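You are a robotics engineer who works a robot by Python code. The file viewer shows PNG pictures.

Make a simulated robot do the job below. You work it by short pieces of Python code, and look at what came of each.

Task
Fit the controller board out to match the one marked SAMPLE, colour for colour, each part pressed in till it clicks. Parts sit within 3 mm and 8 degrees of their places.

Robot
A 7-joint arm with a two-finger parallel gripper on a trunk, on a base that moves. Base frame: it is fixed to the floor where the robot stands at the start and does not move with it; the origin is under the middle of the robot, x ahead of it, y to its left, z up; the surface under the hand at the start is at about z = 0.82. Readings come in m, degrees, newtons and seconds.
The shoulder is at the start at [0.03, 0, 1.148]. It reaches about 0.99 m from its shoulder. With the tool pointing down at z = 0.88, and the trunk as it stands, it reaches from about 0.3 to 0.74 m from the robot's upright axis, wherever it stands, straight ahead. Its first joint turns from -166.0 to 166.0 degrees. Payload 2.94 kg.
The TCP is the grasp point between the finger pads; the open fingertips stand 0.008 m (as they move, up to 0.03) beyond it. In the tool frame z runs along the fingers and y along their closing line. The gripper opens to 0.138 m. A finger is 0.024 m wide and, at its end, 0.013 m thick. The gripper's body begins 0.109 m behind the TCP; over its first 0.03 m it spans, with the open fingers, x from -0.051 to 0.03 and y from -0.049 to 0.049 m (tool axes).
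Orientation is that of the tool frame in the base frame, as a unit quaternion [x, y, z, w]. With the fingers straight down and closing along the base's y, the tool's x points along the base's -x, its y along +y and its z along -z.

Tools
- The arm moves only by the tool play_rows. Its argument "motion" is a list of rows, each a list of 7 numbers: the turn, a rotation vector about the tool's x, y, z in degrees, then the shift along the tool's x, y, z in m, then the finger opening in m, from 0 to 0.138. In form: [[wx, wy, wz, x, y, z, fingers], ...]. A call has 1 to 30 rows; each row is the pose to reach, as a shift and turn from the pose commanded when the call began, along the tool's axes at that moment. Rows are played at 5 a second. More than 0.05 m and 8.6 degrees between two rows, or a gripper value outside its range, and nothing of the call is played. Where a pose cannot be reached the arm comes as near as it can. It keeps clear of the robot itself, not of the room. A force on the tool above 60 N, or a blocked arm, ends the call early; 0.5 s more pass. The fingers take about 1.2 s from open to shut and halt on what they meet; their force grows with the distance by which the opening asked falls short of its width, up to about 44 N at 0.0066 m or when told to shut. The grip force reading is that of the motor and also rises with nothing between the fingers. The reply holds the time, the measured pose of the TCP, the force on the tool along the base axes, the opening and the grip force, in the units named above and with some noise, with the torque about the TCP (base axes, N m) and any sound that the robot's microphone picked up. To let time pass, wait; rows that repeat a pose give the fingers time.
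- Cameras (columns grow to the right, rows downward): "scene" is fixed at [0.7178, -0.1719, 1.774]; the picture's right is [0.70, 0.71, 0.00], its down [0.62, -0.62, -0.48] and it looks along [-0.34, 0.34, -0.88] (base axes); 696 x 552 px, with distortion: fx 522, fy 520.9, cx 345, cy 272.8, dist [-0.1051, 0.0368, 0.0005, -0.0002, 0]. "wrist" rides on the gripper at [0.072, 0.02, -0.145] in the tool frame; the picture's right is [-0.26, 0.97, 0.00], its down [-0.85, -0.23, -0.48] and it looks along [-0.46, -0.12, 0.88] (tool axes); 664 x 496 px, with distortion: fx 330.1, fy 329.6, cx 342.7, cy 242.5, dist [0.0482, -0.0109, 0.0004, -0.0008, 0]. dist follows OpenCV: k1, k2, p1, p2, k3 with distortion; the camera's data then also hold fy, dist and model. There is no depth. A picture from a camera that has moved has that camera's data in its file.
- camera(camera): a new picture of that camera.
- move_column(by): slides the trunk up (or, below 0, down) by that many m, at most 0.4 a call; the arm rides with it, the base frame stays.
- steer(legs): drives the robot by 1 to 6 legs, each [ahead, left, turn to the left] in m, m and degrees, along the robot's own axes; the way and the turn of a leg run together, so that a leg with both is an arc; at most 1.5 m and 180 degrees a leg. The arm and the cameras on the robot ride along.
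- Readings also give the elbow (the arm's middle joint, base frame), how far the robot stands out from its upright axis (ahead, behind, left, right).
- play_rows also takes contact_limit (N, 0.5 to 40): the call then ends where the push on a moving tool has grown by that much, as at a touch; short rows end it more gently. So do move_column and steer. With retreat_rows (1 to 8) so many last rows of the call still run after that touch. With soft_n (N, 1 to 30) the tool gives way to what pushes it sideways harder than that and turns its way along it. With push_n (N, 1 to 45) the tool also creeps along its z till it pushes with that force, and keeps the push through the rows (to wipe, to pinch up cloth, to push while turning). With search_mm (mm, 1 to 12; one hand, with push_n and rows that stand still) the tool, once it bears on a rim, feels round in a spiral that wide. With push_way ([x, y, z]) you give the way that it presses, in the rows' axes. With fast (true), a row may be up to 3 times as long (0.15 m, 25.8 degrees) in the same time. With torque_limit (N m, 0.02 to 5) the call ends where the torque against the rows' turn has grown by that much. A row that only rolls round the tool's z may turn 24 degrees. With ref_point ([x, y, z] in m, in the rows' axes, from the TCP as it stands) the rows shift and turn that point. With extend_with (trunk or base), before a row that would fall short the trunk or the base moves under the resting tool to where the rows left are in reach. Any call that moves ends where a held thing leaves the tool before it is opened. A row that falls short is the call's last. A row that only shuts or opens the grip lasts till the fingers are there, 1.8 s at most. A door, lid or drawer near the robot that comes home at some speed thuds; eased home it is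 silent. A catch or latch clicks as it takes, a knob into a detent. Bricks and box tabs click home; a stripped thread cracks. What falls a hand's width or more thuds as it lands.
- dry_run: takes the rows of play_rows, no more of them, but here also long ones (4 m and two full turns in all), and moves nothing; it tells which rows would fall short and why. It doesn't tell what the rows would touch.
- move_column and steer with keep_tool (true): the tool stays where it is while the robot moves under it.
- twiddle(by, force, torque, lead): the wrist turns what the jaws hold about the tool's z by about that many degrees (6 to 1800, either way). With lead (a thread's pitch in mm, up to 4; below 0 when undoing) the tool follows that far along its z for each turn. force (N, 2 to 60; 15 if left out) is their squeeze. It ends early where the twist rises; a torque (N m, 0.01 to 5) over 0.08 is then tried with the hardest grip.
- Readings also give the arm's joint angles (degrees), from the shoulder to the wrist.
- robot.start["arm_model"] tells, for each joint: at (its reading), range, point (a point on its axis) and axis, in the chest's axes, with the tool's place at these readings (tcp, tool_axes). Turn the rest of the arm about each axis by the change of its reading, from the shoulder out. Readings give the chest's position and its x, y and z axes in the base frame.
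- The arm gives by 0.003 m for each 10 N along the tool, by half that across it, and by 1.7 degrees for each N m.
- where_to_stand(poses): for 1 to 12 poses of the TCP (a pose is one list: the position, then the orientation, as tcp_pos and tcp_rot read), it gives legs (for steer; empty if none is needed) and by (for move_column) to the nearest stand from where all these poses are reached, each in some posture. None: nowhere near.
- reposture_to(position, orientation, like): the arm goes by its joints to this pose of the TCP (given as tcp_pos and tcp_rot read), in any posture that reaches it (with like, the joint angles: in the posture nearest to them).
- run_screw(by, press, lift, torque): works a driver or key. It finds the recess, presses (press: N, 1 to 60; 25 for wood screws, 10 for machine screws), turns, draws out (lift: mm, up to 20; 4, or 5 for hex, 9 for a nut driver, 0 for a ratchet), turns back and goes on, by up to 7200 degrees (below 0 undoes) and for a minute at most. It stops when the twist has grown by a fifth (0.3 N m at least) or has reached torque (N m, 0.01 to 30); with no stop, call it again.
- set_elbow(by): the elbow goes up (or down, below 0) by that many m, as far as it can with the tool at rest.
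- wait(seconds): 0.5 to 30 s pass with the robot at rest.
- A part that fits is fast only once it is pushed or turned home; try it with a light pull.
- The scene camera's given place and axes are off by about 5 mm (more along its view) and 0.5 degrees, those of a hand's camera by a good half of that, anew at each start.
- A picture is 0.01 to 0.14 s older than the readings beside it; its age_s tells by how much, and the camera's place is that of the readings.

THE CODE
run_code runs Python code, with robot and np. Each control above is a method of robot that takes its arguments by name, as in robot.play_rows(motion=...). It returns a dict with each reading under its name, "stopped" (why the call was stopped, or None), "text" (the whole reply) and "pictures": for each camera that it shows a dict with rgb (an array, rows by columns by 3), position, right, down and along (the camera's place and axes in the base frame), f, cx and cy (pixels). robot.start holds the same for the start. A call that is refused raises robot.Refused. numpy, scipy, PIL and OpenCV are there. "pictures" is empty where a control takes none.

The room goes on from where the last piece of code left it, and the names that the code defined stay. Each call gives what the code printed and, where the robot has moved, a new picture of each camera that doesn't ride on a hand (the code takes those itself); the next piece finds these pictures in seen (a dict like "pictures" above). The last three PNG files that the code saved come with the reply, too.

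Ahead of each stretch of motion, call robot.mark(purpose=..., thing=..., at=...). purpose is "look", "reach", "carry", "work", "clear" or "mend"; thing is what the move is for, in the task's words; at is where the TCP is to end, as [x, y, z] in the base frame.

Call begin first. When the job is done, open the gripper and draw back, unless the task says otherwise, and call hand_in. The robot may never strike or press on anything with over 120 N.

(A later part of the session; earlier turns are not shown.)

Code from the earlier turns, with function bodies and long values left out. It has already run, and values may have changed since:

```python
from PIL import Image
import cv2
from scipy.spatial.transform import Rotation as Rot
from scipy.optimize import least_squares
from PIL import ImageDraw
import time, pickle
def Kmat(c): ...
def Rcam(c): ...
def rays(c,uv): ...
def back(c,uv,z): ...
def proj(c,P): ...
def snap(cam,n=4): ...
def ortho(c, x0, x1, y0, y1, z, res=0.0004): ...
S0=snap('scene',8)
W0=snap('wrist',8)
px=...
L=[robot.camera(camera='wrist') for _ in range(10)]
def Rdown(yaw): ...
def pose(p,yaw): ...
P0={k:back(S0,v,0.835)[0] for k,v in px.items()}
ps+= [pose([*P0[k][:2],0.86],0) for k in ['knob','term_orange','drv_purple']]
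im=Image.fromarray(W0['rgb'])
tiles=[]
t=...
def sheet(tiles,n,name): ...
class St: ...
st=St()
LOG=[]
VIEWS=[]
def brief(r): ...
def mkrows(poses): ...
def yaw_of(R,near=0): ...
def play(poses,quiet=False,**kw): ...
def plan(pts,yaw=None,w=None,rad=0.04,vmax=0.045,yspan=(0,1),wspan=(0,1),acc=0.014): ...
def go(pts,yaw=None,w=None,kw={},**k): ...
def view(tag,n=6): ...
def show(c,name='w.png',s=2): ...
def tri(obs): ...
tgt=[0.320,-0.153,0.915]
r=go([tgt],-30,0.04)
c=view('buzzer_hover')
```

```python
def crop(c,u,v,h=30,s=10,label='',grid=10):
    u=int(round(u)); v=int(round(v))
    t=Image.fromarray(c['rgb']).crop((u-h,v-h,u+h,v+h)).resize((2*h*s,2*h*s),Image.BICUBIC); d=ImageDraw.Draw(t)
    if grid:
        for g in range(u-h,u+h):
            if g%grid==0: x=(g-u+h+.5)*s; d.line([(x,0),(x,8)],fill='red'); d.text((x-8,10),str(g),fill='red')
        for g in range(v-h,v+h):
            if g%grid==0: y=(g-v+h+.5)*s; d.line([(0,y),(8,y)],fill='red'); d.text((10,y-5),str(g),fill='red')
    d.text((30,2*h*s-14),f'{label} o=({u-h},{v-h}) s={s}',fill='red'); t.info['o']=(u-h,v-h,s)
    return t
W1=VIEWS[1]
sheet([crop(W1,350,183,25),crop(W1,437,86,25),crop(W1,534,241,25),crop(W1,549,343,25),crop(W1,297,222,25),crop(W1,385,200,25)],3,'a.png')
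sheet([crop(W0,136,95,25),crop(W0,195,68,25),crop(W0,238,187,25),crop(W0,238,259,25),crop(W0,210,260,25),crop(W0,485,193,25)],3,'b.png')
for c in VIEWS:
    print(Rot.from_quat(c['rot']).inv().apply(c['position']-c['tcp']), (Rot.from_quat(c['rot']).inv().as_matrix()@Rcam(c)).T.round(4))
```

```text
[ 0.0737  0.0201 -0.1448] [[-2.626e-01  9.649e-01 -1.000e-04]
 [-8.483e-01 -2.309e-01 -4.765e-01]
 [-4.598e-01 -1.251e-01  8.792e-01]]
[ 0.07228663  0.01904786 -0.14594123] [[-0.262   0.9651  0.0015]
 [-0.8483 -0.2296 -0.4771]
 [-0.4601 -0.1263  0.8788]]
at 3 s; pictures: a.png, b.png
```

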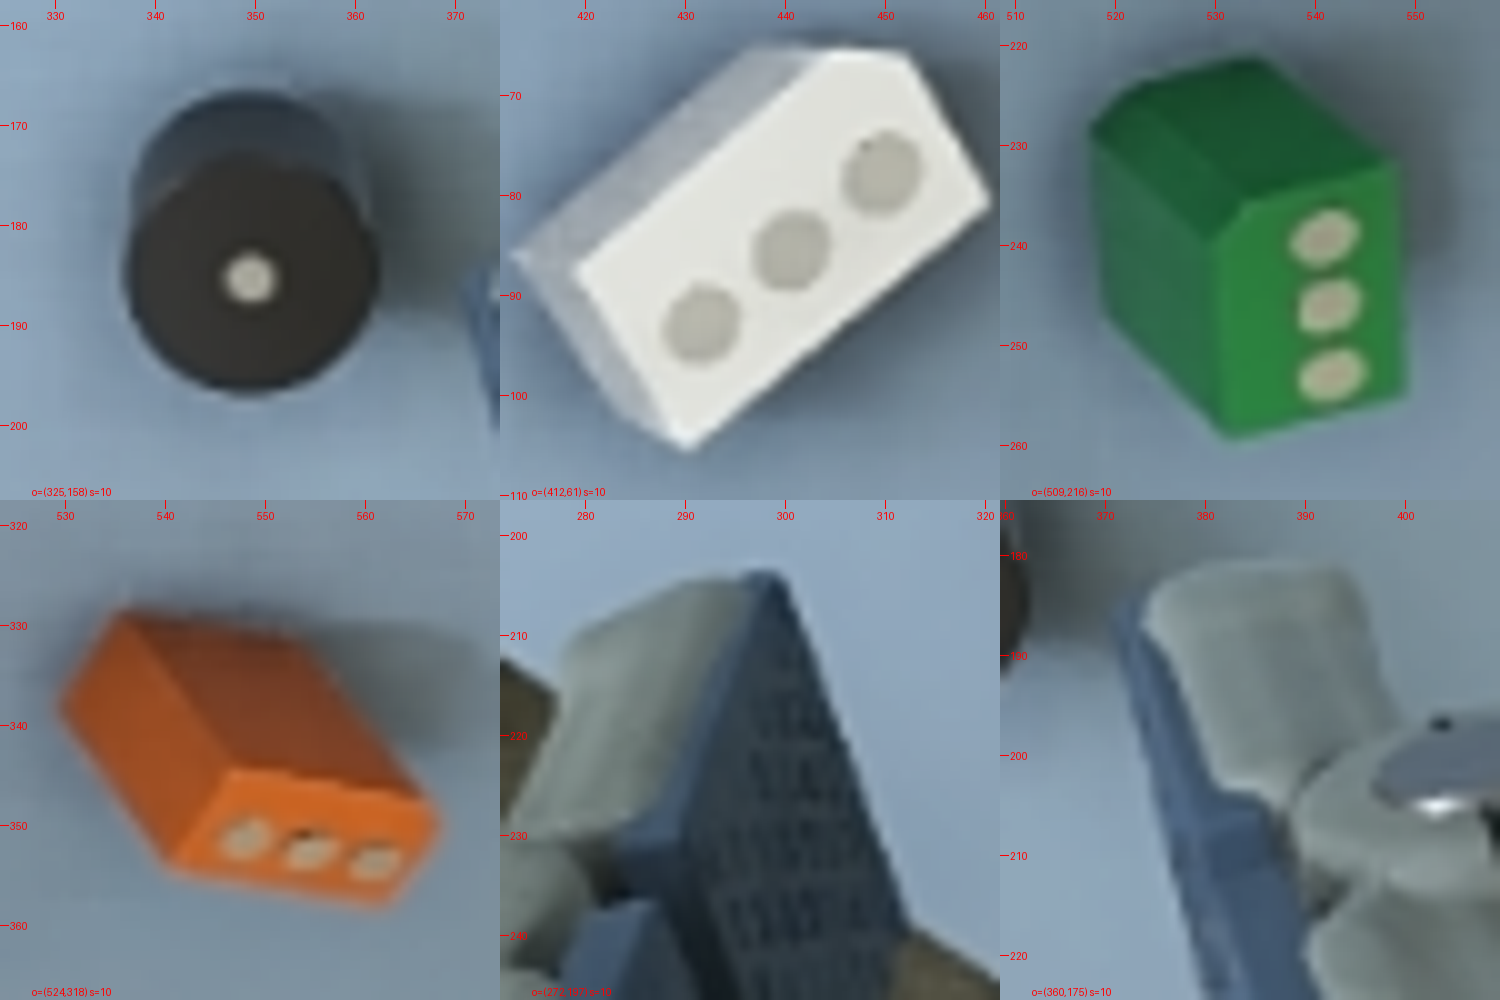

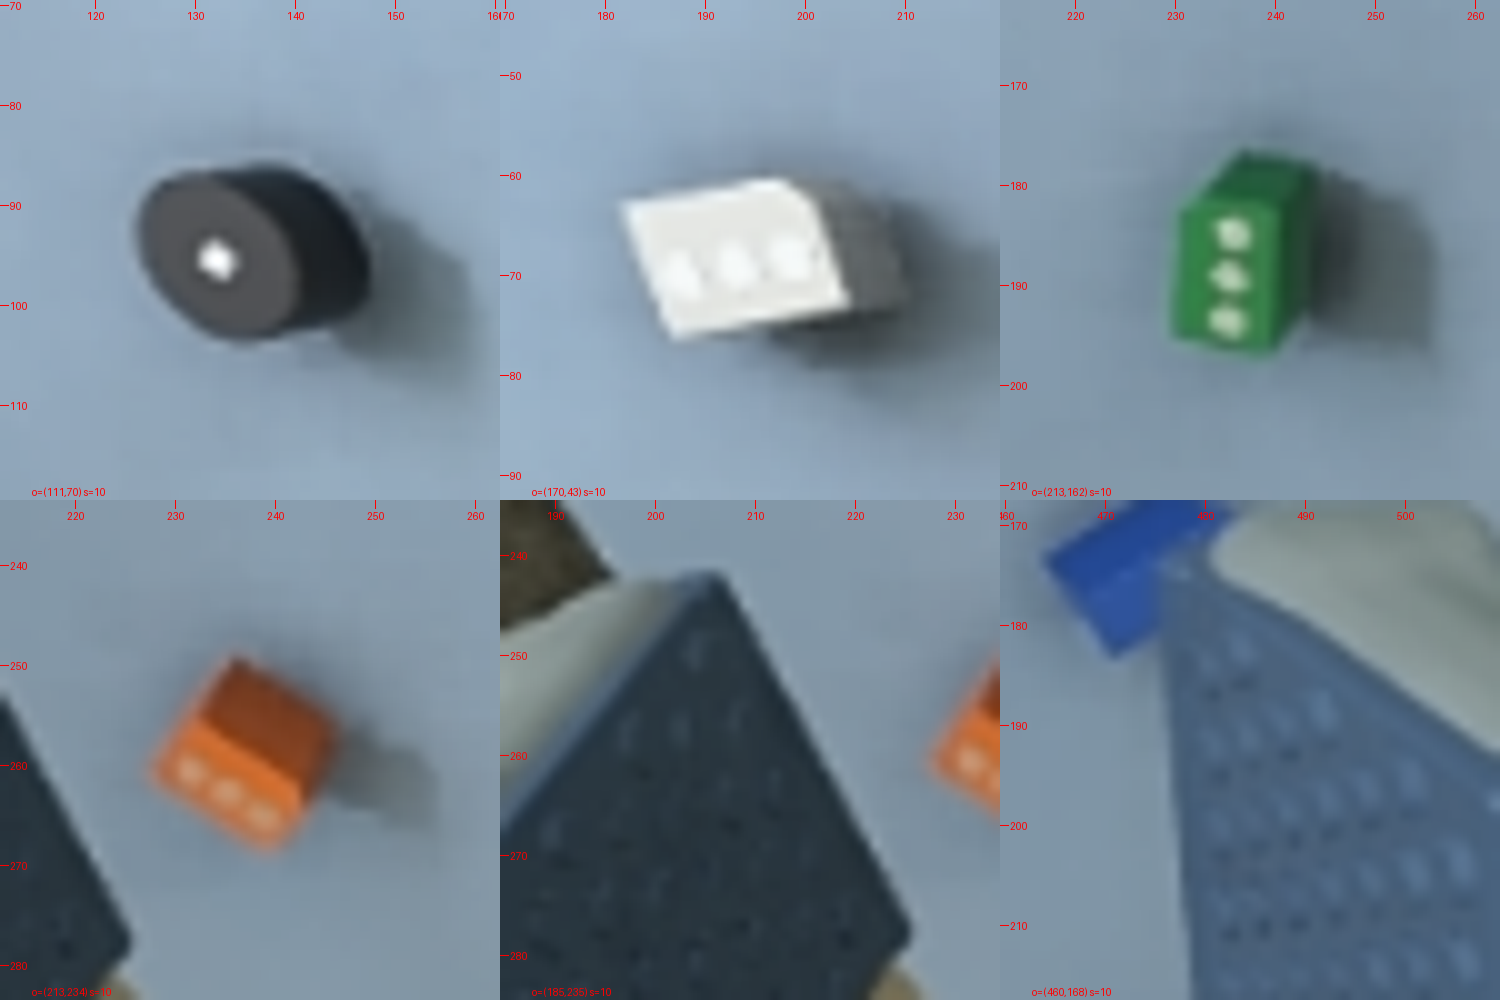

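```python
for n,a,b in [('buz',(132.2,95.5),(349.5,185.4)),('tw',(193,69),(440.6,85.6)),('tg',(235.4,189),(541.5,246.1)),('to',(235.3,262.7),(554.5,352.4)),('to_bot',(236,249),(535.5,328)),('tg_bot',(244.3,178),(534.5,221))]:
    print(n,tri([(W0,a),(W1,b)]))
sheet([crop(W0,62,61,15,14),crop(W1,239,190,15,14),crop(W0,482,215,15,14)],3,'a.png')
RC0=Rot.from_quat([0,1,0,0]).inv().as_matrix()@Rcam(W0); TC0=np.array([0.072,0.02,-0.145])
def camtool(dx):
    c={k:W0[k] for k in('f','fy','cx','cy','dist')}; R=Rot.from_rotvec(dx[3:6]).as_matrix()@RC0
    c['position']=TC0+dx[:3]; c['right'],c['down'],c['along']=R.T; return c
def fres(x):
    c=camtool(x); hw,e1,e0,g=x[6:10]
    P=[[hw,-.02-g,e1],[-hw,-.02-g,e1],[hw,.02+g,e1],[hw,-.069-g,e0],[-hw,-.069-g,e0],[hw,.069+g,e0],[-hw,.069+g,e0]]
    uv=[(299.3,203.3),(312.5,239.5),(370.3,184.5),(206.3,241.3),(225.8,277.8),(475,173),(479,217.5)]
    return np.r_[(proj(c,P)-uv).ravel()/0.7,x[:3]/0.003,x[3:6]/0.005,(hw-.012)/0.001,(e1-.029)/.003,(e0-.008)/.001,g/0.001]
o=least_squares(fres,np.r_[np.zeros(6),.012,.029,.008,0]); print((o.x*1000).round(2),o.fun.round(1))
```

```text
buz (array([ 0.32372531, -0.15056361,  0.83345363]), [array([ 0. , -0.1]), array([0. , 0.1])])
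tw (array([ 0.31681432, -0.06750219,  0.83869101]), [array([ 0. , -0.1]), array([0. , 0.1])])
tg (array([ 0.45825756, -0.08076552,  0.83915951]), [array([-0.,  0.]), array([ 0., -0.])])
to (array([ 0.5655985 , -0.12890312,  0.83862545]), [array([ 0., -0.]), array([-0. ,  0.1])])
to_bot (array([ 0.55315982, -0.12848522,  0.81778725]), [array([ 0.1, -0.2]), array([-0.1,  0.3])])
tg_bot (array([ 0.4520124 , -0.07121858,  0.8181886 ]), [array([-0.,  0.]), array([ 0. , -0.1])])
[ 0.86  1.23 -0.87 -0.75 -0.26  1.34 12.02 29.48  8.04  0.58] [ 0.4 -0.   0.1 -0.2  0.2  0.5 -0.4 -0.1 -0.1 -0.   0.1 -0.3 -0.3  0.2
  0.3  0.4 -0.3 -0.1 -0.1  0.3  0.   0.2  0.   0.6]
at 3 s; pictures: a.png
```

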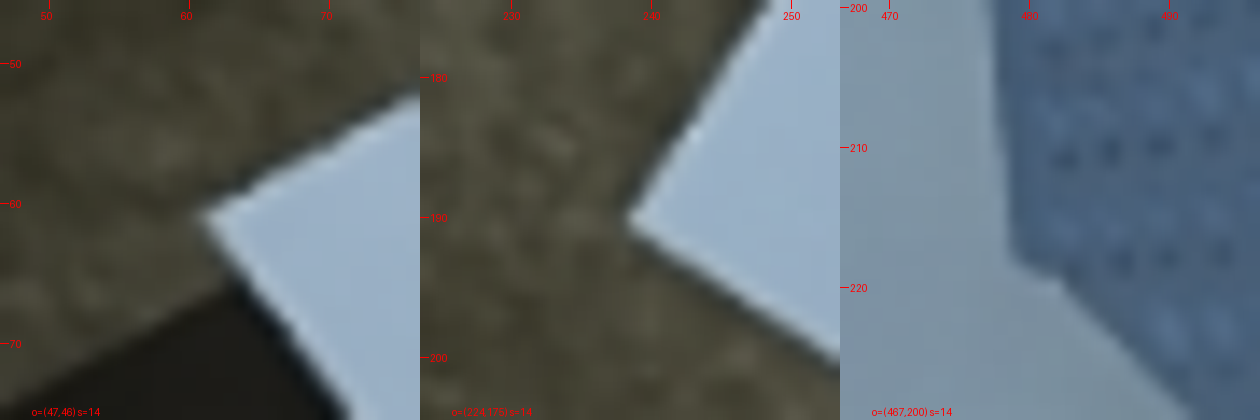

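```python
CAL=o.x[:6].copy()
def toolpose(c):
    R=Rcam(c)@RC0.T; return np.array(c['position'])-R@TC0, R
def cc(c,cal=None):
    cal=CAL if cal is None else cal
    p,R=toolpose(c); t=camtool(cal); d=dict(c); d['position']=p+R@t['position']
    for k in('right','down','along'): d[k]=R@t[k]
    return d
X,_=tri([(cc(W0),(132.2,95.5)),(cc(W1),(349.5,185.4))]); print(X,_)
print(tri([(cc(W0),(60.7,60.7)),(cc(W1),(237.8,190.3))]))
print(toolpose(W1)[0],st.p)
robot.mark(purpose='reach',thing='black buzzer',at=[X[0],X[1],0.857])
go([[X[0],X[1],0.857]],w=0.032,kw=dict())
play([(st.p,st.yaw,0.008)])
c=view('buzzer_grip'); print(toolpose(c)[0]-st.p)
crop(c,335,215,70,6).save('a.png')
```

```text
[ 0.32302505 -0.14845627  0.83561628] [array([-0.1,  0.3]), array([-0. , -0.5])]
(array([ 0.26987092, -0.21571871,  0.81793788]), [array([-0.1,  0.3]), array([-0.1, -0.5])])
[ 0.31922393 -0.15308248  0.91459487] [ 0.32  -0.153  0.915]
t 4.3 p [0.3223, -0.1499, 0.8555] rpy [  0.22   0.06 -29.8 ] F [-0.2, -0.3, -0.2] T [0.04, -0.01, 0.01] w 0.0313 g 0.2 j7 -11.9 stop None ["joints allow a turn about the tool's z of: [230.0, -240.0]"]
t 5.2 p [0.3223, -0.1499, 0.8555] rpy [  0.22   0.06 -29.8 ] F [-1.0, -0.4, 0.3] T [-0.04, 0.02, 0.02] w 0.0182 g 40.6 j7 -11.9 stop None ['mean force: [0.12, -0.24, -0.2]', "joints allow a turn about the tool's z of: [230.0, -240.0]"]
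[-0.00168262 -0.00058415 -0.00049659]
at 5 s; pictures: scene, a.png
```

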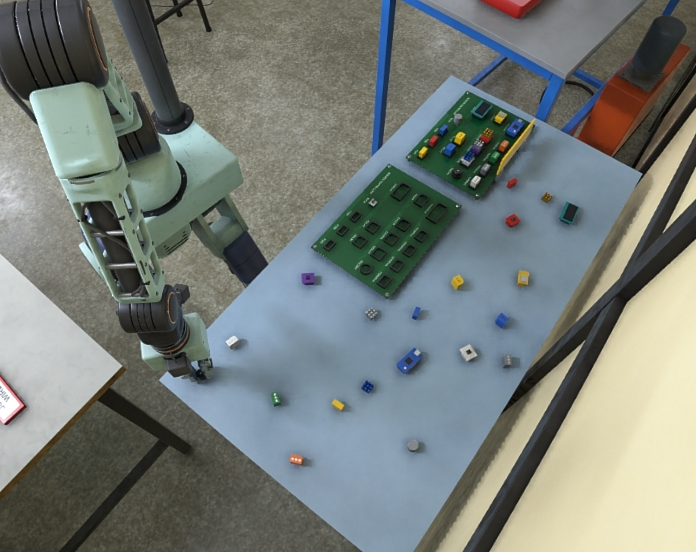

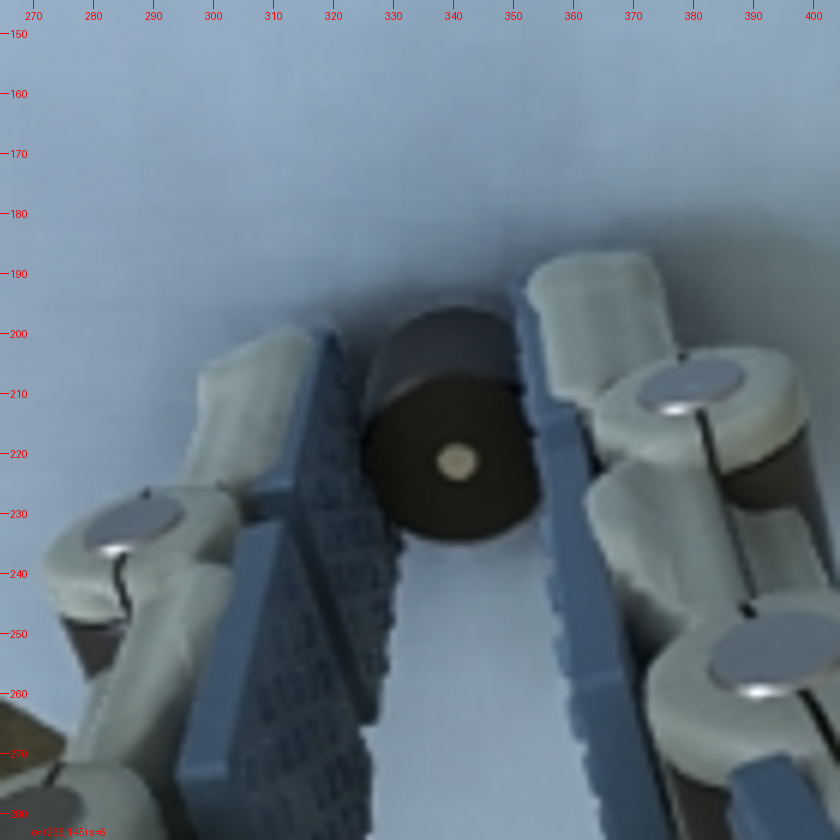

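```python
robot.mark(purpose='carry',thing='black buzzer',at=[0.381,0.231,0.868])
go([[st.p[0],st.p[1],0.93],[0.381,0.231,0.95]],yaw=50,yspan=(0.08,1))
c=view('buzzer_over1'); show(c); print(toolpose(c)[0]-st.p)
```

```text
t 8.6 p [0.3802, 0.2304, 0.95] rpy [ 0.    0.   50.16] F [0.2, 0.9, 0.5] T [-0.01, 0.03, 0.0] w 0.0182 g 40.4 j7 -10.8 stop None ["joints allow a turn about the tool's z of: [240.0, -210.0]"]
[-0.00051403 -0.00025209 -0.00014588]
at 9 s; pictures: scene, w.png
```

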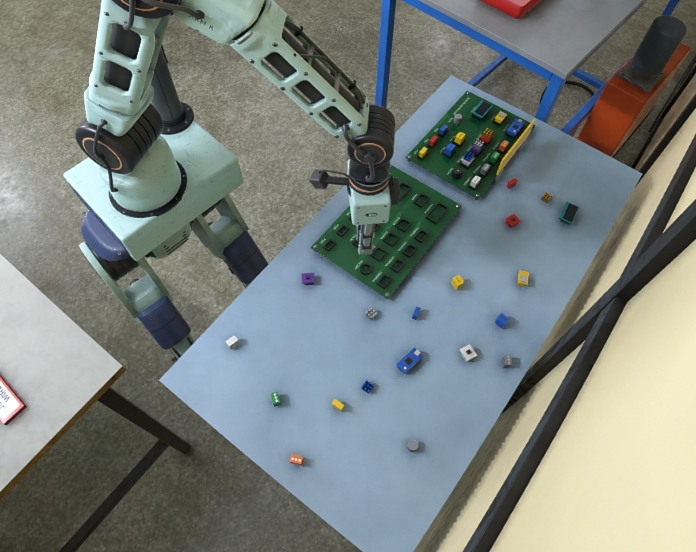

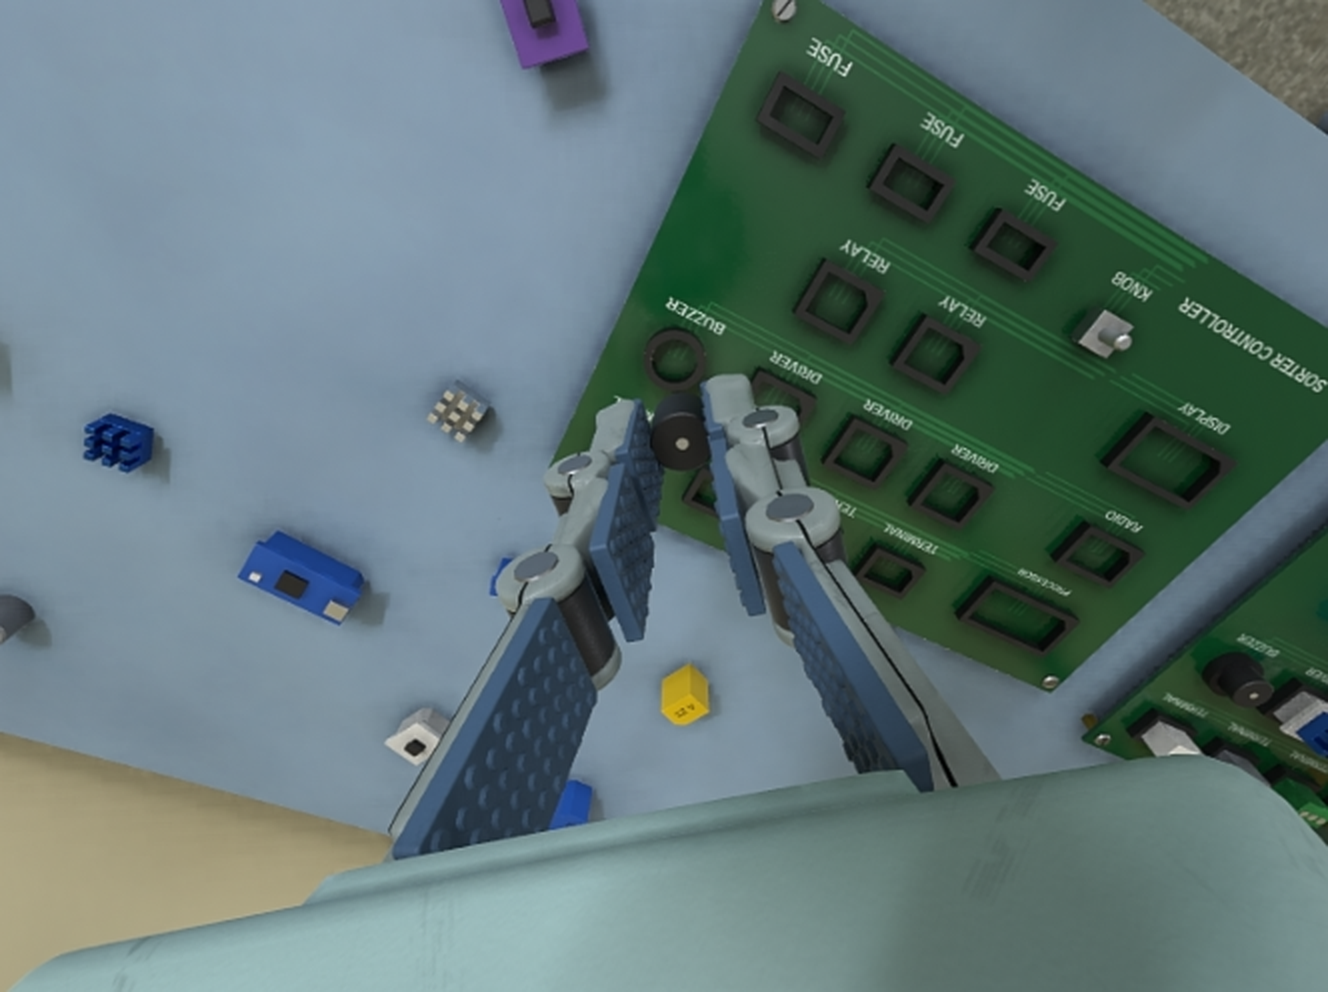

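```python
W3=VIEWS[3]
def gam(c,g=0.6):
    d=dict(c); d['rgb']=(255*(c['rgb']/255.)**g).astype(np.uint8); return d
def stretch(c,lo=10,hi=120):
    d=dict(c); d['rgb']=np.clip((c['rgb'].astype(float)-lo)/(hi-lo)*255,0,255).astype(np.uint8); return d
sheet([crop(stretch(W3),337,179,30,8),crop(stretch(W3),433,226,30,8),crop(stretch(W3),446,285,30,8),crop(stretch(W0),467,59,30,8),crop(stretch(W0),555,28,30,8),crop(stretch(W0),605,44,30,8)],3,'a.png')
def oboard(c,org,ang,a0,a1,b0,b1,z,res=0.00025):
    A,B=np.meshgrid(np.arange(a1,a0,-res),np.arange(b1,b0,-res),indexing='ij'); ca,sa=np.cos(np.radians(ang)),np.sin(np.radians(ang))
    uv=proj(c,np.c_[(org[0]+ca*A-sa*B).ravel(),(org[1]+sa*A+ca*B).ravel(),np.full(A.size,z)]).reshape(*A.shape,2).astype(np.float32)
    return cv2.remap(c['rgb'],uv[...,0],uv[...,1],cv2.INTER_CUBIC)
Image.fromarray(oboard(stretch(cc(W3),10,150),(0.343,0.342),7.8,-0.11,0.11,-0.16,0.16,0.834,0.0002)).save('b.png')
```

```text
at 9 s; pictures: a.png, b.png
```

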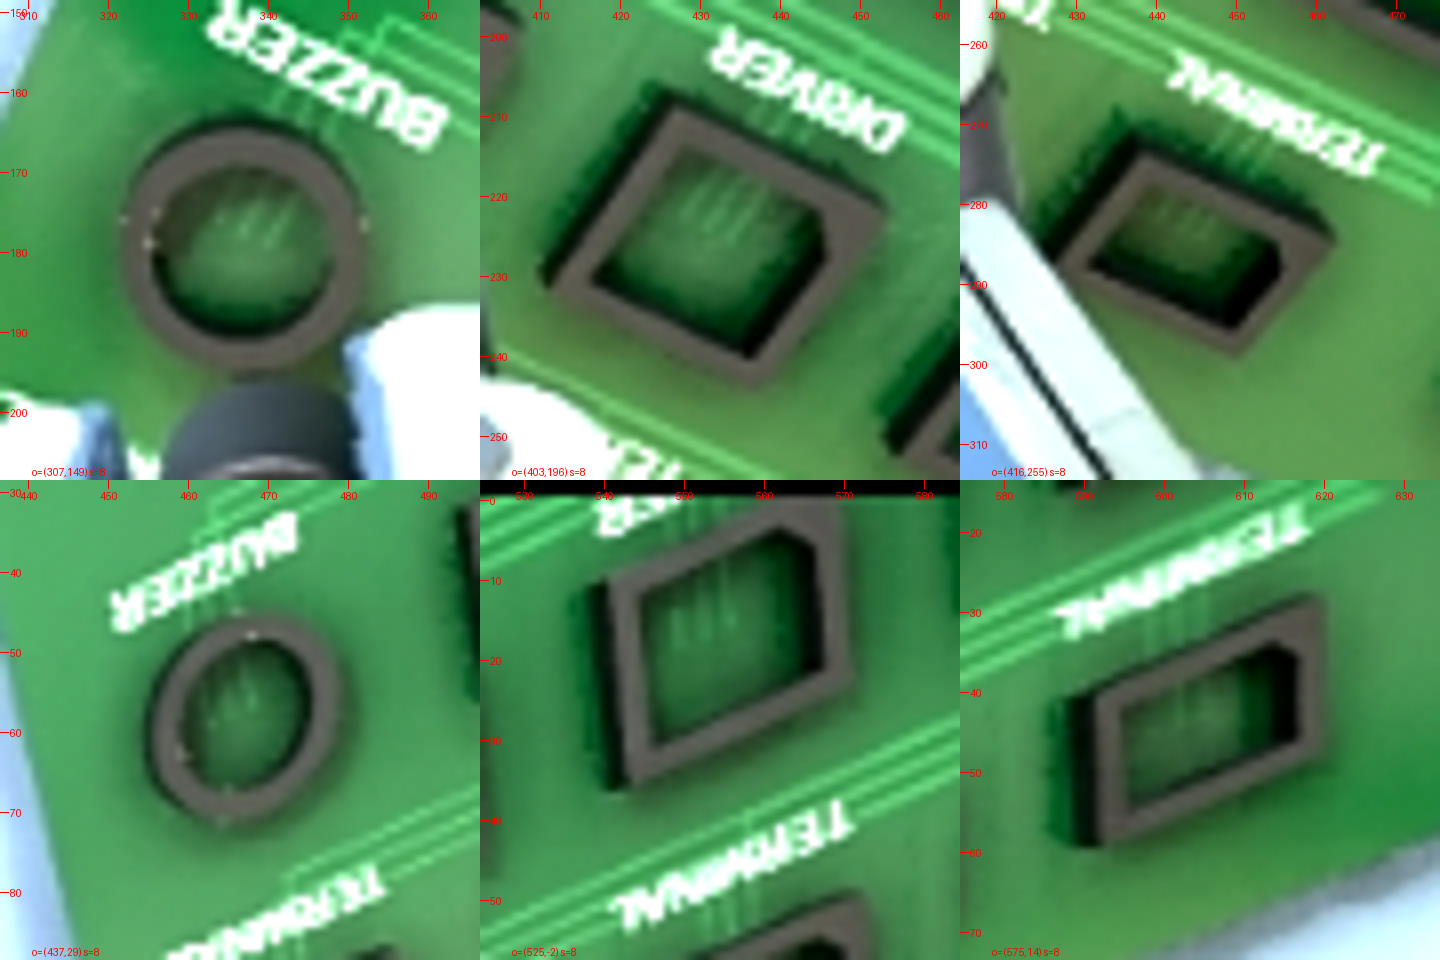

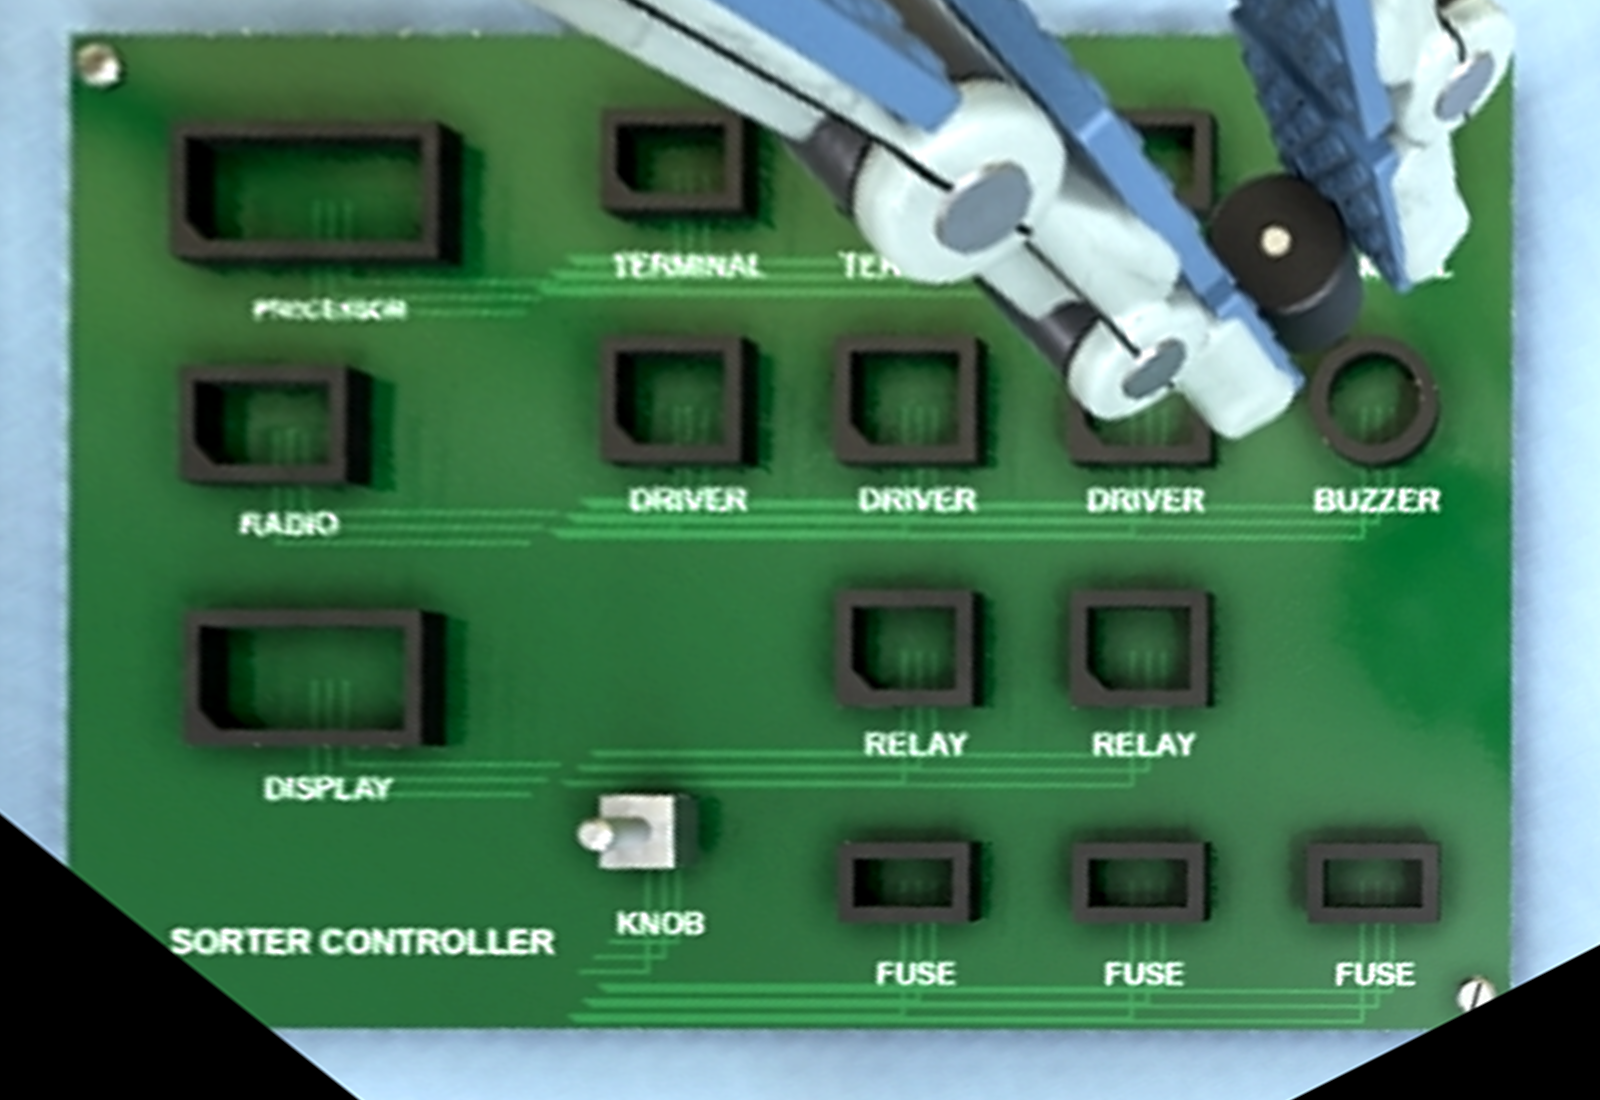

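```python
from scipy.ndimage import map_coordinates
def rect(a,b,ch=0,c=(0,0)):
    # a along x, b along y, key at (-x,+y); CCW
    p=[(a/2,-b/2),(a/2,b/2)]+([(-a/2+ch,b/2),(-a/2,b/2-ch)] if ch else [(-a/2,b/2)])+[(-a/2,-b/2)]
    return np.array(p)+c
def circ(d,c=(0,0),n=32):
    t=np.arange(n)*2*np.pi/n; return np.c_[np.cos(t),np.sin(t)]*d/2+c
def gmask(c,grow=2):
    w=c['w']; t=camtool(CAL); m=np.zeros((496,664),np.uint8)
    e=0.030-0.1*(1-np.sqrt(1-((w/2-0.0065)/0.1)**2))
    for s in(-1,1):
        def bx(hx,y0,y1,z0,z1): return [(x,s*(w/2+y),e+z) for x in(-hx,hx) for y in(y0,y1) for z in(z0,z1)]
        for P in(bx(.012,0,.012,-.03,0),bx(.015,.003,.021,-.04,-.02),bx(.012,0,.016,-.07,-.03),bx(.016,.002,.022,-.08,-.058),bx(.013,0,.02,-.08,-.07)+[(x,s*y,-.109) for x in(-.014,.014) for y in(.008,.036)]):
            cv2.fillConvexPoly(m,cv2.convexHull(np.round(proj(t,P)).astype(np.int32)),1)
    cv2.fillPoly(m,[np.array([(0,480),(150,448),(160,435),(450,383),(600,374),(664,420),(664,496),(0,496)])],1)
    m[:3]=1;m[:,:3]=1;m[:,-3:]=1
    return cv2.dilate(m,np.ones((2*grow+1,2*grow+1),np.uint8))>0 if grow else m>0
def prism_edges(pr):
    poly,z0,z1=pr[:3]; n=len(poly); E=[]
    for i in range(n):
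        a,b=poly[i],poly[(i+1)%n]
        E+=[((*a,z1),(*b,z1)),((*a,z0),(*b,z0)),((*a,z0),(*a,z1))]
    return np.array(E)
def halfsp(pr):
    poly,z0,z1=pr[:3]; d=np.roll(poly,-1,0)-poly; n=np.c_[d[:,1],-d[:,0]]; n/=np.linalg.norm(n,axis=1,keepdims=True)
    return np.r_[np.c_[n,np.zeros(len(n))],[[0,0,1],[0,0,-1]]],np.r_[(n*poly).sum(1),z1,-z0]
def hidden(P,eye,pr,eps=2e-5):
    N,d=halfsp(pr); a=P@N.T-(d-eps); b=(eye-P)@N.T
    with np.errstate(all='ignore'): t=-a/b
    lo=np.where(b<0,t,-np.inf).max(1); hi=np.where(b>0,t,np.inf).min(1)
    return np.maximum(lo,0)<np.minimum(hi,1)
def Tm(x,y,z,yaw,rx=0,ry=0):
    T=np.eye(4); T[:3,:3]=(Rot.from_rotvec([rx,ry,0],degrees=True)*Rot.from_euler('z',yaw,degrees=True)).as_matrix(); T[:3,3]=(x,y,z); return T
def ap(T,P): return np.asarray(P)@T[:3,:3].T+T[:3,3]
def alledges(m): # m: dict(prisms=[], lines=array)
    return np.concatenate([prism_edges(p) for p in m.get('prisms',[])]+([m['lines']] if 'lines' in m else []))
def loop(poly,z): return np.array([((*poly[i],z),(*poly[(i+1)%len(poly)],z)) for i in range(len(poly))])
def samples(c,m,T,mask,step=1.5):
    E=alledges(m); eye=ap(np.linalg.inv(T),c['position']); keep=np.ones(len(E),bool); k=0
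    for p in m.get('prisms',[]):
        n=len(p[0])
        if n>12:
            N,d=halfsp(p); f=(N@eye-d)[:n]>0; keep[k+2:k+3*n:3]=f!=np.roll(f,1)
        k+=3*n
    Ew=ap(T,E); keep&=((Ew[:,0]-c['position'])@c['along'])>0.03
    L=np.linalg.norm(proj(c,Ew[:,0])-proj(c,Ew[:,1]),axis=1); I=[];U=[]
    for i in np.where(keep&(L<400))[0]:
        if L[i]<5: u=[.5]
        else: u=np.linspace(1.5/L[i],1-1.5/L[i],max(2,int((L[i]-3)/step)))
        I+=[i]*len(u); U+=list(u)
    I=np.array(I,int);U=np.array(U); P=E[I,0]+(E[I,1]-E[I,0])*U[:,None]; ok=np.ones(len(I),bool)
    for p in m.get('prisms',[])+m.get('occ',[]): ok&=~hidden(P,eye,p)
    uv=proj(c,ap(T,P)); H,W=c['rgb'].shape[:2]; ok&=(uv[:,0]>1)&(uv[:,0]<W-2)&(uv[:,1]>1)&(uv[:,1]<H-2)
    if mask is not None:
        q=np.round(np.clip(uv,0,[W-1,H-1])).astype(int); ok&=~mask[q[:,1],q[:,0]]
    return I[ok],U[ok]
def pts(c,m,T,I,U):
    E=alledges(m); return proj(c,ap(T,E[I,0]+(E[I,1]-E[I,0])*U[:,None]))
def search(c,m,T,mask,r,thr=3):
    I,U=samples(c,m,T,mask)
    if len(I)==0: return I,U,np.zeros((0,2)),np.zeros((0,2)),np.zeros(0)
    a=pts(c,m,T,I,U); b=pts(c,m,T,I,U+0.01); d=b-a; d/=np.linalg.norm(d,axis=1,keepdims=True); n=np.c_[-d[:,1],d[:,0]]
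    s=np.arange(-r-1,r+1.01,0.25)
    if 'ycc' not in c:
        from scipy.ndimage import spline_filter
        y=cv2.cvtColor(c['rgb'].astype(np.float32),cv2.COLOR_RGB2YCrCb); y=cv2.GaussianBlur(y,(0,0),0.5); c['ycc']=[spline_filter(y[...,k]) for k in range(3)]
    prof=0
    for o in(-.8,0,.8):
        Q=a[:,None]+n[:,None]*s[None,:,None]+d[:,None]*o
        prof=prof+np.stack([map_coordinates(c['ycc'][k],[Q[...,1],Q[...,0]],order=3,prefilter=False,mode='nearest') for k in range(3)],-1)/3
    g=np.linalg.norm((prof[:,4:]-prof[:,:-4])*[1,.9,.9],axis=2); s2=s[2:-2]
    pk=(g[:,1:-1]>=g[:,:-2])&(g[:,1:-1]>g[:,2:]); sc=np.sqrt(g[:,1:-1])*pk*np.exp(-.5*(s2[1:-1]/(r*.9))**2); j=sc.argmax(1)+1; ar=np.arange(len(j))
    g0,g1,g2=g[ar,j-1],g[ar,j],g[ar,j+1]; off=s2[j]+.25*np.clip(.5*(g0-g2)/(g0-2*g1+g2-1e-9),-1,1); ok=(sc.max(1)>0)&(g1>thr)
    return I[ok],U[ok],(a+n*off[:,None])[ok],n[ok],np.minimum(g1[ok]/12,1)
def efit(fn,x0,scale,rs=(4,3,2,1.5,1.2),prior=None):
    # fn(x) -> list of (cam,model,T,mask)
    x0=np.array(x0,float); x=x0.copy(); scale=np.array(scale,float); cache={}
    for r in rs:
        M=[]
        for c,m,T,mk in fn(x):
            if id(c['rgb']) in cache: c['ycc']=cache[id(c['rgb'])]
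            M.append(search(c,m,T,mk,r))
            if 'ycc' in c: cache[id(c['rgb'])]=c['ycc']
        def res(z):
            xx=x0+z*scale
            R=[((pts(c,m,T,I,U)-q)*n).sum(1)*w for (c,m,T,mk),(I,U,q,n,w) in zip(fn(xx),M) if len(I)]
            return np.concatenate(R)
        def full(z):
            e=res(z); f=max(0.35,r/4); e=np.sign(e)*f*np.sqrt(np.log1p((e/f)**2))
            return np.r_[e,z*0.5,prior(x0+z*scale) if prior else []]
        o=least_squares(full,(x-x0)/scale+1e-9,method='trf',max_nfev=15); x=x0+o.x*scale
    e=res(o.x); sd=np.sqrt(np.diag(np.linalg.inv(o.jac.T@o.jac)))*scale*0.5
    tot=sum(len(samples(c,m,T,mk)[0]) for c,m,T,mk in fn(x))
    return x,dict(n=len(e),tot=tot,good=round(float((np.abs(e)<.5).sum()/max(tot,1)),2),med=round(float(np.median(np.abs(e))),2),sd=sd)
def overlay(c,items,h=None,size=480,label='',img=None):
    UV=[pts(c,m,T,*samples(c,m,T,mk,1.0)) for m,T,mk in items]; A=np.concatenate(UV); ctr=(A.max(0)+A.min(0))/2
    h=h or int((A.max(0)-A.min(0)).max()/2+8); s=int(np.ceil(size/(2*h))); t=crop(img or c,*ctr,h,s,label); u0,v0,s=t.info['o']; d=ImageDraw.Draw(t)
    for uv,col in zip(UV,['magenta','cyan','yellow','red']*20):
        for u,v in uv: x=(u-u0+.5)*s; y=(v-v0+.5)*s; d.ellipse([x-1,y-1,x+1,y+1],fill=col)
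    return t.resize((size,size),Image.LANCZOS)
print(tri([(cc(W0),(467.3,58.2)),(cc(W3),(336.8,180))]),tri([(cc(W0),(567.3,21.3)),(cc(W3),(436.5,240.5))]),tri([(cc(W0),(616.7,45.7)),(cc(W3),(449.8,295.5))]))
def ab(u,v): return np.array([0.11-v*0.0002,0.16-u*0.0002])
SOCK={'proc':(ab(305,189),.021,.047,.005),'radio':(ab(262,425),.017,.027,.005),'display':(ab(302,678),.021,.041,.005),
'term_orange':(ab(671,159),.014,.022,.004),'term_green':(ab(905,159),.014,.022,.004),'term_grey':(ab(1139,159),.014,.022,.004),'term_white':(ab(1373,159),.014,.022,.004),
'drv_red':(ab(671,401),.020,.022,.005),'drv_purple':(ab(905,401),.020,.022,.005),'drv_white':(ab(1139,401),.020,.022,.005),'buzzer':(ab(1373,401),.019,0,0),
'relay_yellow':(ab(905,648),.017,.021,.005),'relay_blue':(ab(1139,648),.017,.021,.005),
'fuse_blue':(ab(904,882),.010,.020,0),'fuse_red':(ab(1138,882),.010,.020,0),'fuse_yellow':(ab(1373,882),.010,.020,0)}
def sockm(a,b,ch,wall=0.003):
    if b==0: return dict(lines=np.r_[loop(circ(a),0),loop(circ(a+2*wall),0)])
    return dict(lines=np.r_[loop(rect(a,b,ch),0),loop(rect(a+2*wall,b+2*wall),0)])
c0,c3=cc(W0),cc(W3); m0,m3=gmask(W0),gmask(W3); cv2.circle(m3.view(np.uint8),(341,215),22,1,-1)
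TB=Tm(0.343,0.342,0.834,7.8); tiles=[]
for k,(p,a,b,ch) in SOCK.items():
    P=ap(TB,[*p,0])
    two=k in('term_orange','drv_purple','buzzer','drv_white','term_grey','drv_red')
    def fn(x): 
        m=sockm(x[4],x[5] if b else 0,x[6] if ch else 0,x[7]); T=Tm(*x[:4]); return [(c0,m,T,m0),(c3,m,T,m3)]
    x,i=efit(fn,[*P,7.8,a,b,ch,.003],[.003,.003,.005 if two else 1e-5,2,.001,.001,.001,.0005],rs=(2,1.5,1.2))
    print(k,(ap(np.linalg.inv(TB),x[:3])*1000).round(1),x[3].round(1),(x[4:]*1000).round(1),i['n'],i['good'],i['med'])
```

```text
(array([0.38571419, 0.23065292, 0.84375968]), [array([0.1, 0.1]), array([-0. , -0.2])]) (array([0.38070029, 0.33076731, 0.84586203]), [array([-0.2,  0.1]), array([0.1, 0.1])]) (array([0.41845206, 0.38361631, 0.84242361]), [array([-0.5,  0.2]), array([0.4, 0.2])])
proc [72.4 99.4 -0. ] 7.7 [20.8 47.2  4.5  3.3] 184 0.98 0.06
radio [ 25.5 107.7   0. ] 7.7 [16.8 27.1  4.3  3.1] 108 0.98 0.04
display [-25.5  99.7   0. ] 7.7 [20.8 41.2  4.3  3.2] 174 1.0 0.05
term_orange [80.  28.5 -3.5] 7.6 [13.8 21.8  3.7  3.2] 121 0.89 0.08
term_green [ 79.1 -20.3   0. ] 7.4 [13.6 21.6  4.   3.2] 71 0.82 0.08
term_grey [ 79.3 -67.   -1.1] 7.1 [13.3 22.6  4.3  3.3] 94 0.75 0.1
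term_white [  78.2 -114.6    0. ] 7.8 [14. 22.  4.  3.] 64 0.55 0.39
drv_red [30.8 28.3 -3.3] 8.0 [20.4 22.   5.7  3.3] 139 0.84 0.1
drv_purple [ 29.2 -21.6   2. ] 7.4 [20.3 21.6  5.9  3.3] 189 0.72 0.2
drv_white [ 29.7 -67.7   2.2] 7.6 [21.5 21.6  5.5  3.1] 113 0.78 0.09
buzzer [  29.8 -114.9    1.9] 7.8 [18.5  0.   0.   3.3] 113 0.66 0.18
relay_yellow [-19.5 -20.7  -0. ] 7.8 [16.8 20.9  4.4  3.2] 118 1.0 0.04
relay_blue [-19.5 -67.6  -0. ] 7.8 [16.9 20.9  4.2  3.2] 126 0.97 0.05
fuse_blue [-66.5 -20.6  -0. ] 7.7 [ 9.6 19.8  0.   3.2] 110 1.0 0.03
fuse_red [-66.5 -67.5  -0. ] 7.7 [ 9.7 19.9  0.   3.2] 117 1.0 0.04
fuse_yellow [ -66.6 -114.4   -0. ] 7.8 [ 9.7 19.8  0.   3.1] 121 0.94 0.04
at 9 s; pictures: none, as the robot has not moved
```

```python
go([[0.3855,0.2307,0.898]])
c=view('buzzer_over2'); show(c); print(toolpose(c)[0]-st.p); W4=c
```

```text
t 9.7 p [0.3848, 0.2286, 0.8973] rpy [ 0.15  0.06 50.16] F [-0.3, 0.6, 0.4] T [-0.01, 0.0, -0.02] w 0.0182 g 40.9 j7 -9.3 stop None ["joints allow a turn about the tool's z of: [240.0, -210.0]"]
[-0.00086122 -0.00093926 -0.00031838]
at 10 s; pictures: scene, w.png
```

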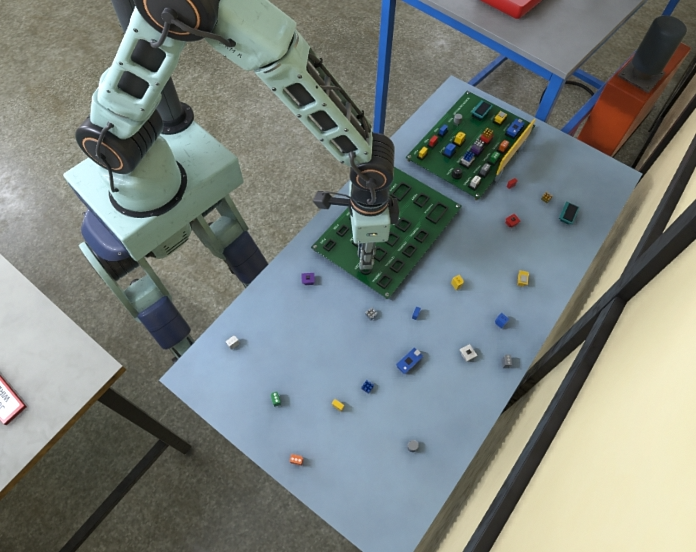

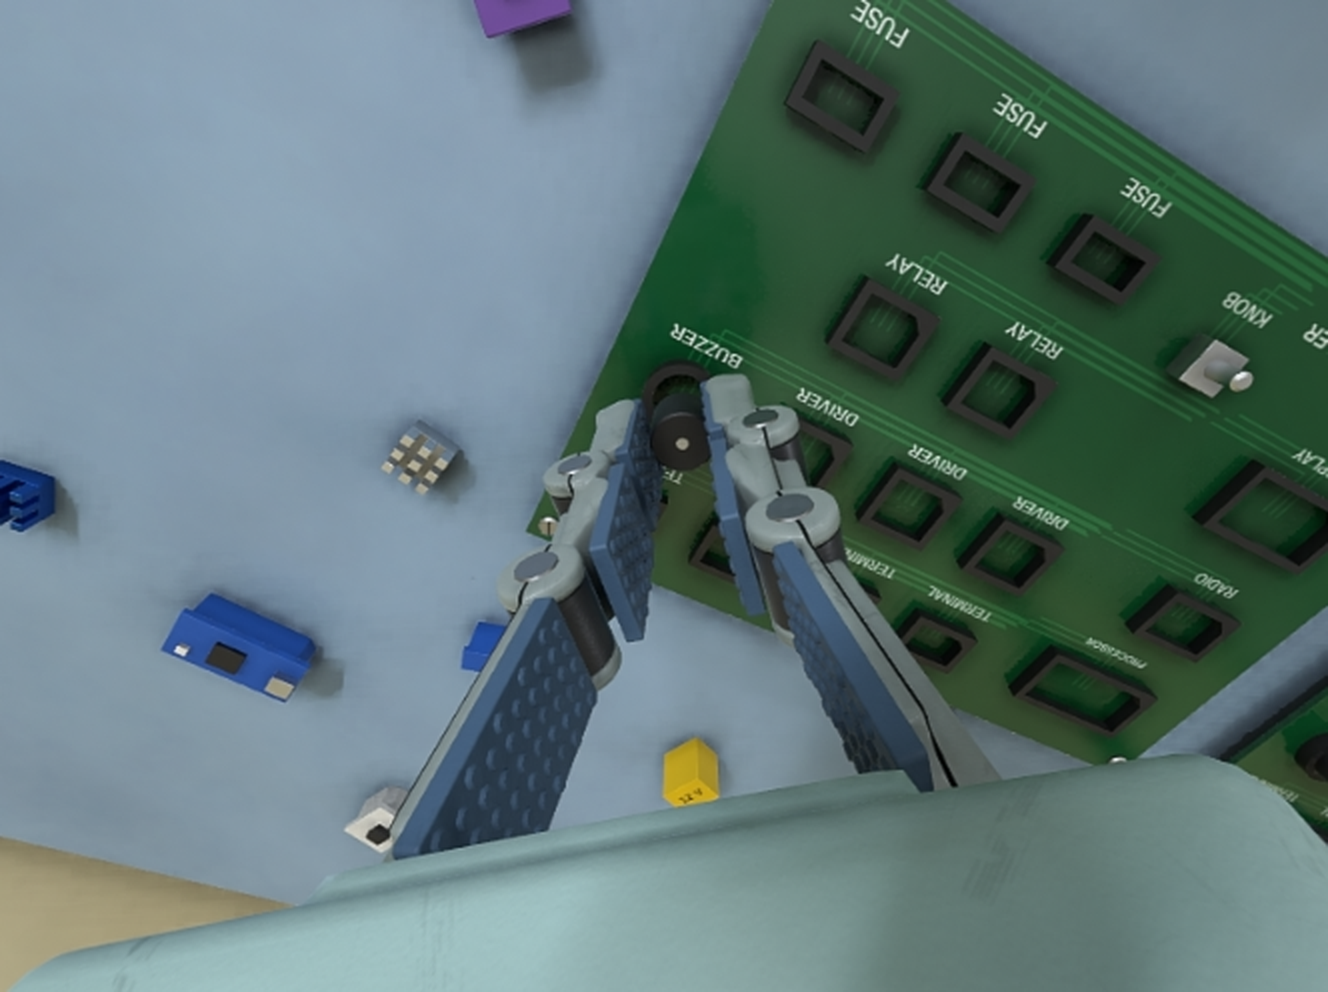

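```python
m4=gmask(W4); cv2.circle(m4.view(np.uint8),(341,215),22,1,-1)
def to844(p): 
    P=ap(TB,[*p,0]); return back(c3,proj(c3,P),0.844)[0]
Pb=to844(np.array([.0297,-.1146])); TB1=Tm(*Pb,7.75); sc=(c3['position'][2]-.844)/(c3['position'][2]-.834)
for k in SOCK: print(k,(ap(np.linalg.inv(TB1),to844(SOCK[k][0]))*1000).round(1), (np.array(SOCK[k][1:])*sc*1000).round(1))
def layout(g):
    p,xt,xr,xf=g[:4]; L={}
    for i,k in enumerate(['term_white','term_grey','term_green','term_orange']): L[k]=((xt,i*p),g[10],g[11],g[12])
    L['buzzer']=((0,0),g[13],0,0)
    for i,k in enumerate(['drv_white','drv_purple','drv_red']): L[k]=((0,(i+1)*p),g[14],g[15],g[16])
    for i,k in enumerate(['relay_blue','relay_yellow']): L[k]=((xr,(i+1)*p),g[17],g[18],g[16])
    for i,k in enumerate(['fuse_yellow','fuse_red','fuse_blue']): L[k]=((xf,i*p),g[19],g[20],0)
    L['proc']=(g[4:6],g[21],g[22],g[16]); L['radio']=(g[6:8],g[23],g[24],g[16]); L['display']=(g[8:10],g[25],g[26],g[16])
    return L
def boardm(g,skip=()):
    return dict(lines=np.concatenate([sockm(a,b,ch,g[27])['lines']+[p[0],p[1],0] for k,(p,a,b,ch) in layout(g).items() if k not in skip]))
g0=np.array([46.9,48.6,-49.2,-96.2,42.7,214,-4.2,222.3,-55.2,214.3,13.7,21.8,3.8,19.4,20,22,4.3,16.8,20.9,9.7,19.8,20.8,47.2,16.8,27.1,20.8,41.2,3.2])*sc/1000
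def pert(c,d):
    p,R=toolpose(c); dR=Rot.from_rotvec(d[3:]).as_matrix(); e=dict(c); e['position']=p+d[:3]+dR@(c['position']-p)
    for k in('right','down','along'): e[k]=dR@c[k]
    return e
VV=[(W0,m0),(W3,m3),(W4,m4)]
def fn(x):
    m=boardm(x[14:42]); T=Tm(*x[10:14]); return [(cc(pert(c,x[42+6*i:48+6*i]),x[:6]),m,T,mk) for i,(c,mk) in enumerate(VV)]
x0=np.r_[CAL,.012,.0295,.008,.0005,Pb,7.75,g0,np.zeros(18)]
scl=np.r_[[.003]*3,[.005]*3,[.001]*4,[.005]*3,2,[.002]*28,([.0003]*3+[.0005]*3)*3]
t=time.time(); x,i=efit(fn,x0,scl,rs=(2.5,1.5,1.2),prior=lambda x:0.5*fres(x[:10])); print(time.time()-t)
np.set_printoptions(suppress=True,linewidth=170)
print((x[:10]*1000).round(2),(i['sd'][:13]*1000).round(2)); print(x[10:14]); print((x[14:42]*1000).round(2)); print((x[42:].reshape(3,6)*1000).round(2)); print(i['n'],i['good'],i['med'])
overlay(fn(x)[2][0],[fn(x)[2][1:]],size=1200,img=stretch(W4)).save('a.png'); XJ=x
```

```text
proc [ 40.7 205.5   0. ] [20.2 45.2  4.8]
radio [ -4.7 213.7   0. ] [16.4 26.   4.8]
display [-53.4 206.    0. ] [20.2 39.4  4.8]
term_orange [ 46.5 135.1   0. ] [13.5 21.2  3.8]
term_green [46.6 90.1  0. ] [13.5 21.2  3.8]
term_grey [46.6 45.1  0. ] [13.5 21.2  3.8]
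term_white [46.6  0.   0. ] [13.5 21.2  3.8]
drv_red [ -0. 135.   0.] [19.2 21.2  4.8]
drv_purple [ 0. 90.  0.] [19.2 21.2  4.8]
drv_white [ 0.1 45.   0. ] [19.2 21.2  4.8]
buzzer [0.1 0.  0. ] [18.3  0.   0. ]
relay_yellow [-47.5  90.    0. ] [16.4 20.2  4.8]
relay_blue [-47.5  45.    0. ] [16.4 20.2  4.8]
fuse_blue [-92.5  90.1   0. ] [ 9.6 19.2  0. ]
fuse_red [-92.5  45.1   0. ] [ 9.6 19.2  0. ]
fuse_yellow [-92.4  -0.1   0. ] [ 9.6 19.2  0. ]
3.76226544380188
[ 1.04  2.08 -1.22  2.13 -0.54  4.36 12.04 29.62  7.96  0.73] [0.36 0.31 0.85 1.03 0.79 1.76 0.16 0.69 0.58 0.26 0.39 0.33 1.13]
[0.38641632 0.23077623 0.84194666 7.59725767]
[ 45.55  46.7  -48.53 -94.12  40.65 207.99  -4.97 215.86 -54.59 207.88  13.26  21.23   3.09  18.25  18.35  21.2    4.15  16.29  20.24   9.32  19.23  20.27  45.95  16.27
  26.16  20.19  39.96   3.11]
[[ 0.22  0.17 -0.19 -0.08 -0.19 -0.15]
 [-0.13 -0.38  0.25  0.48 -0.26  0.85]
 [-0.09  0.2  -0.05 -0.58  0.42 -0.82]]
3692 0.97 0.06
at 10 s; pictures: a.png
```

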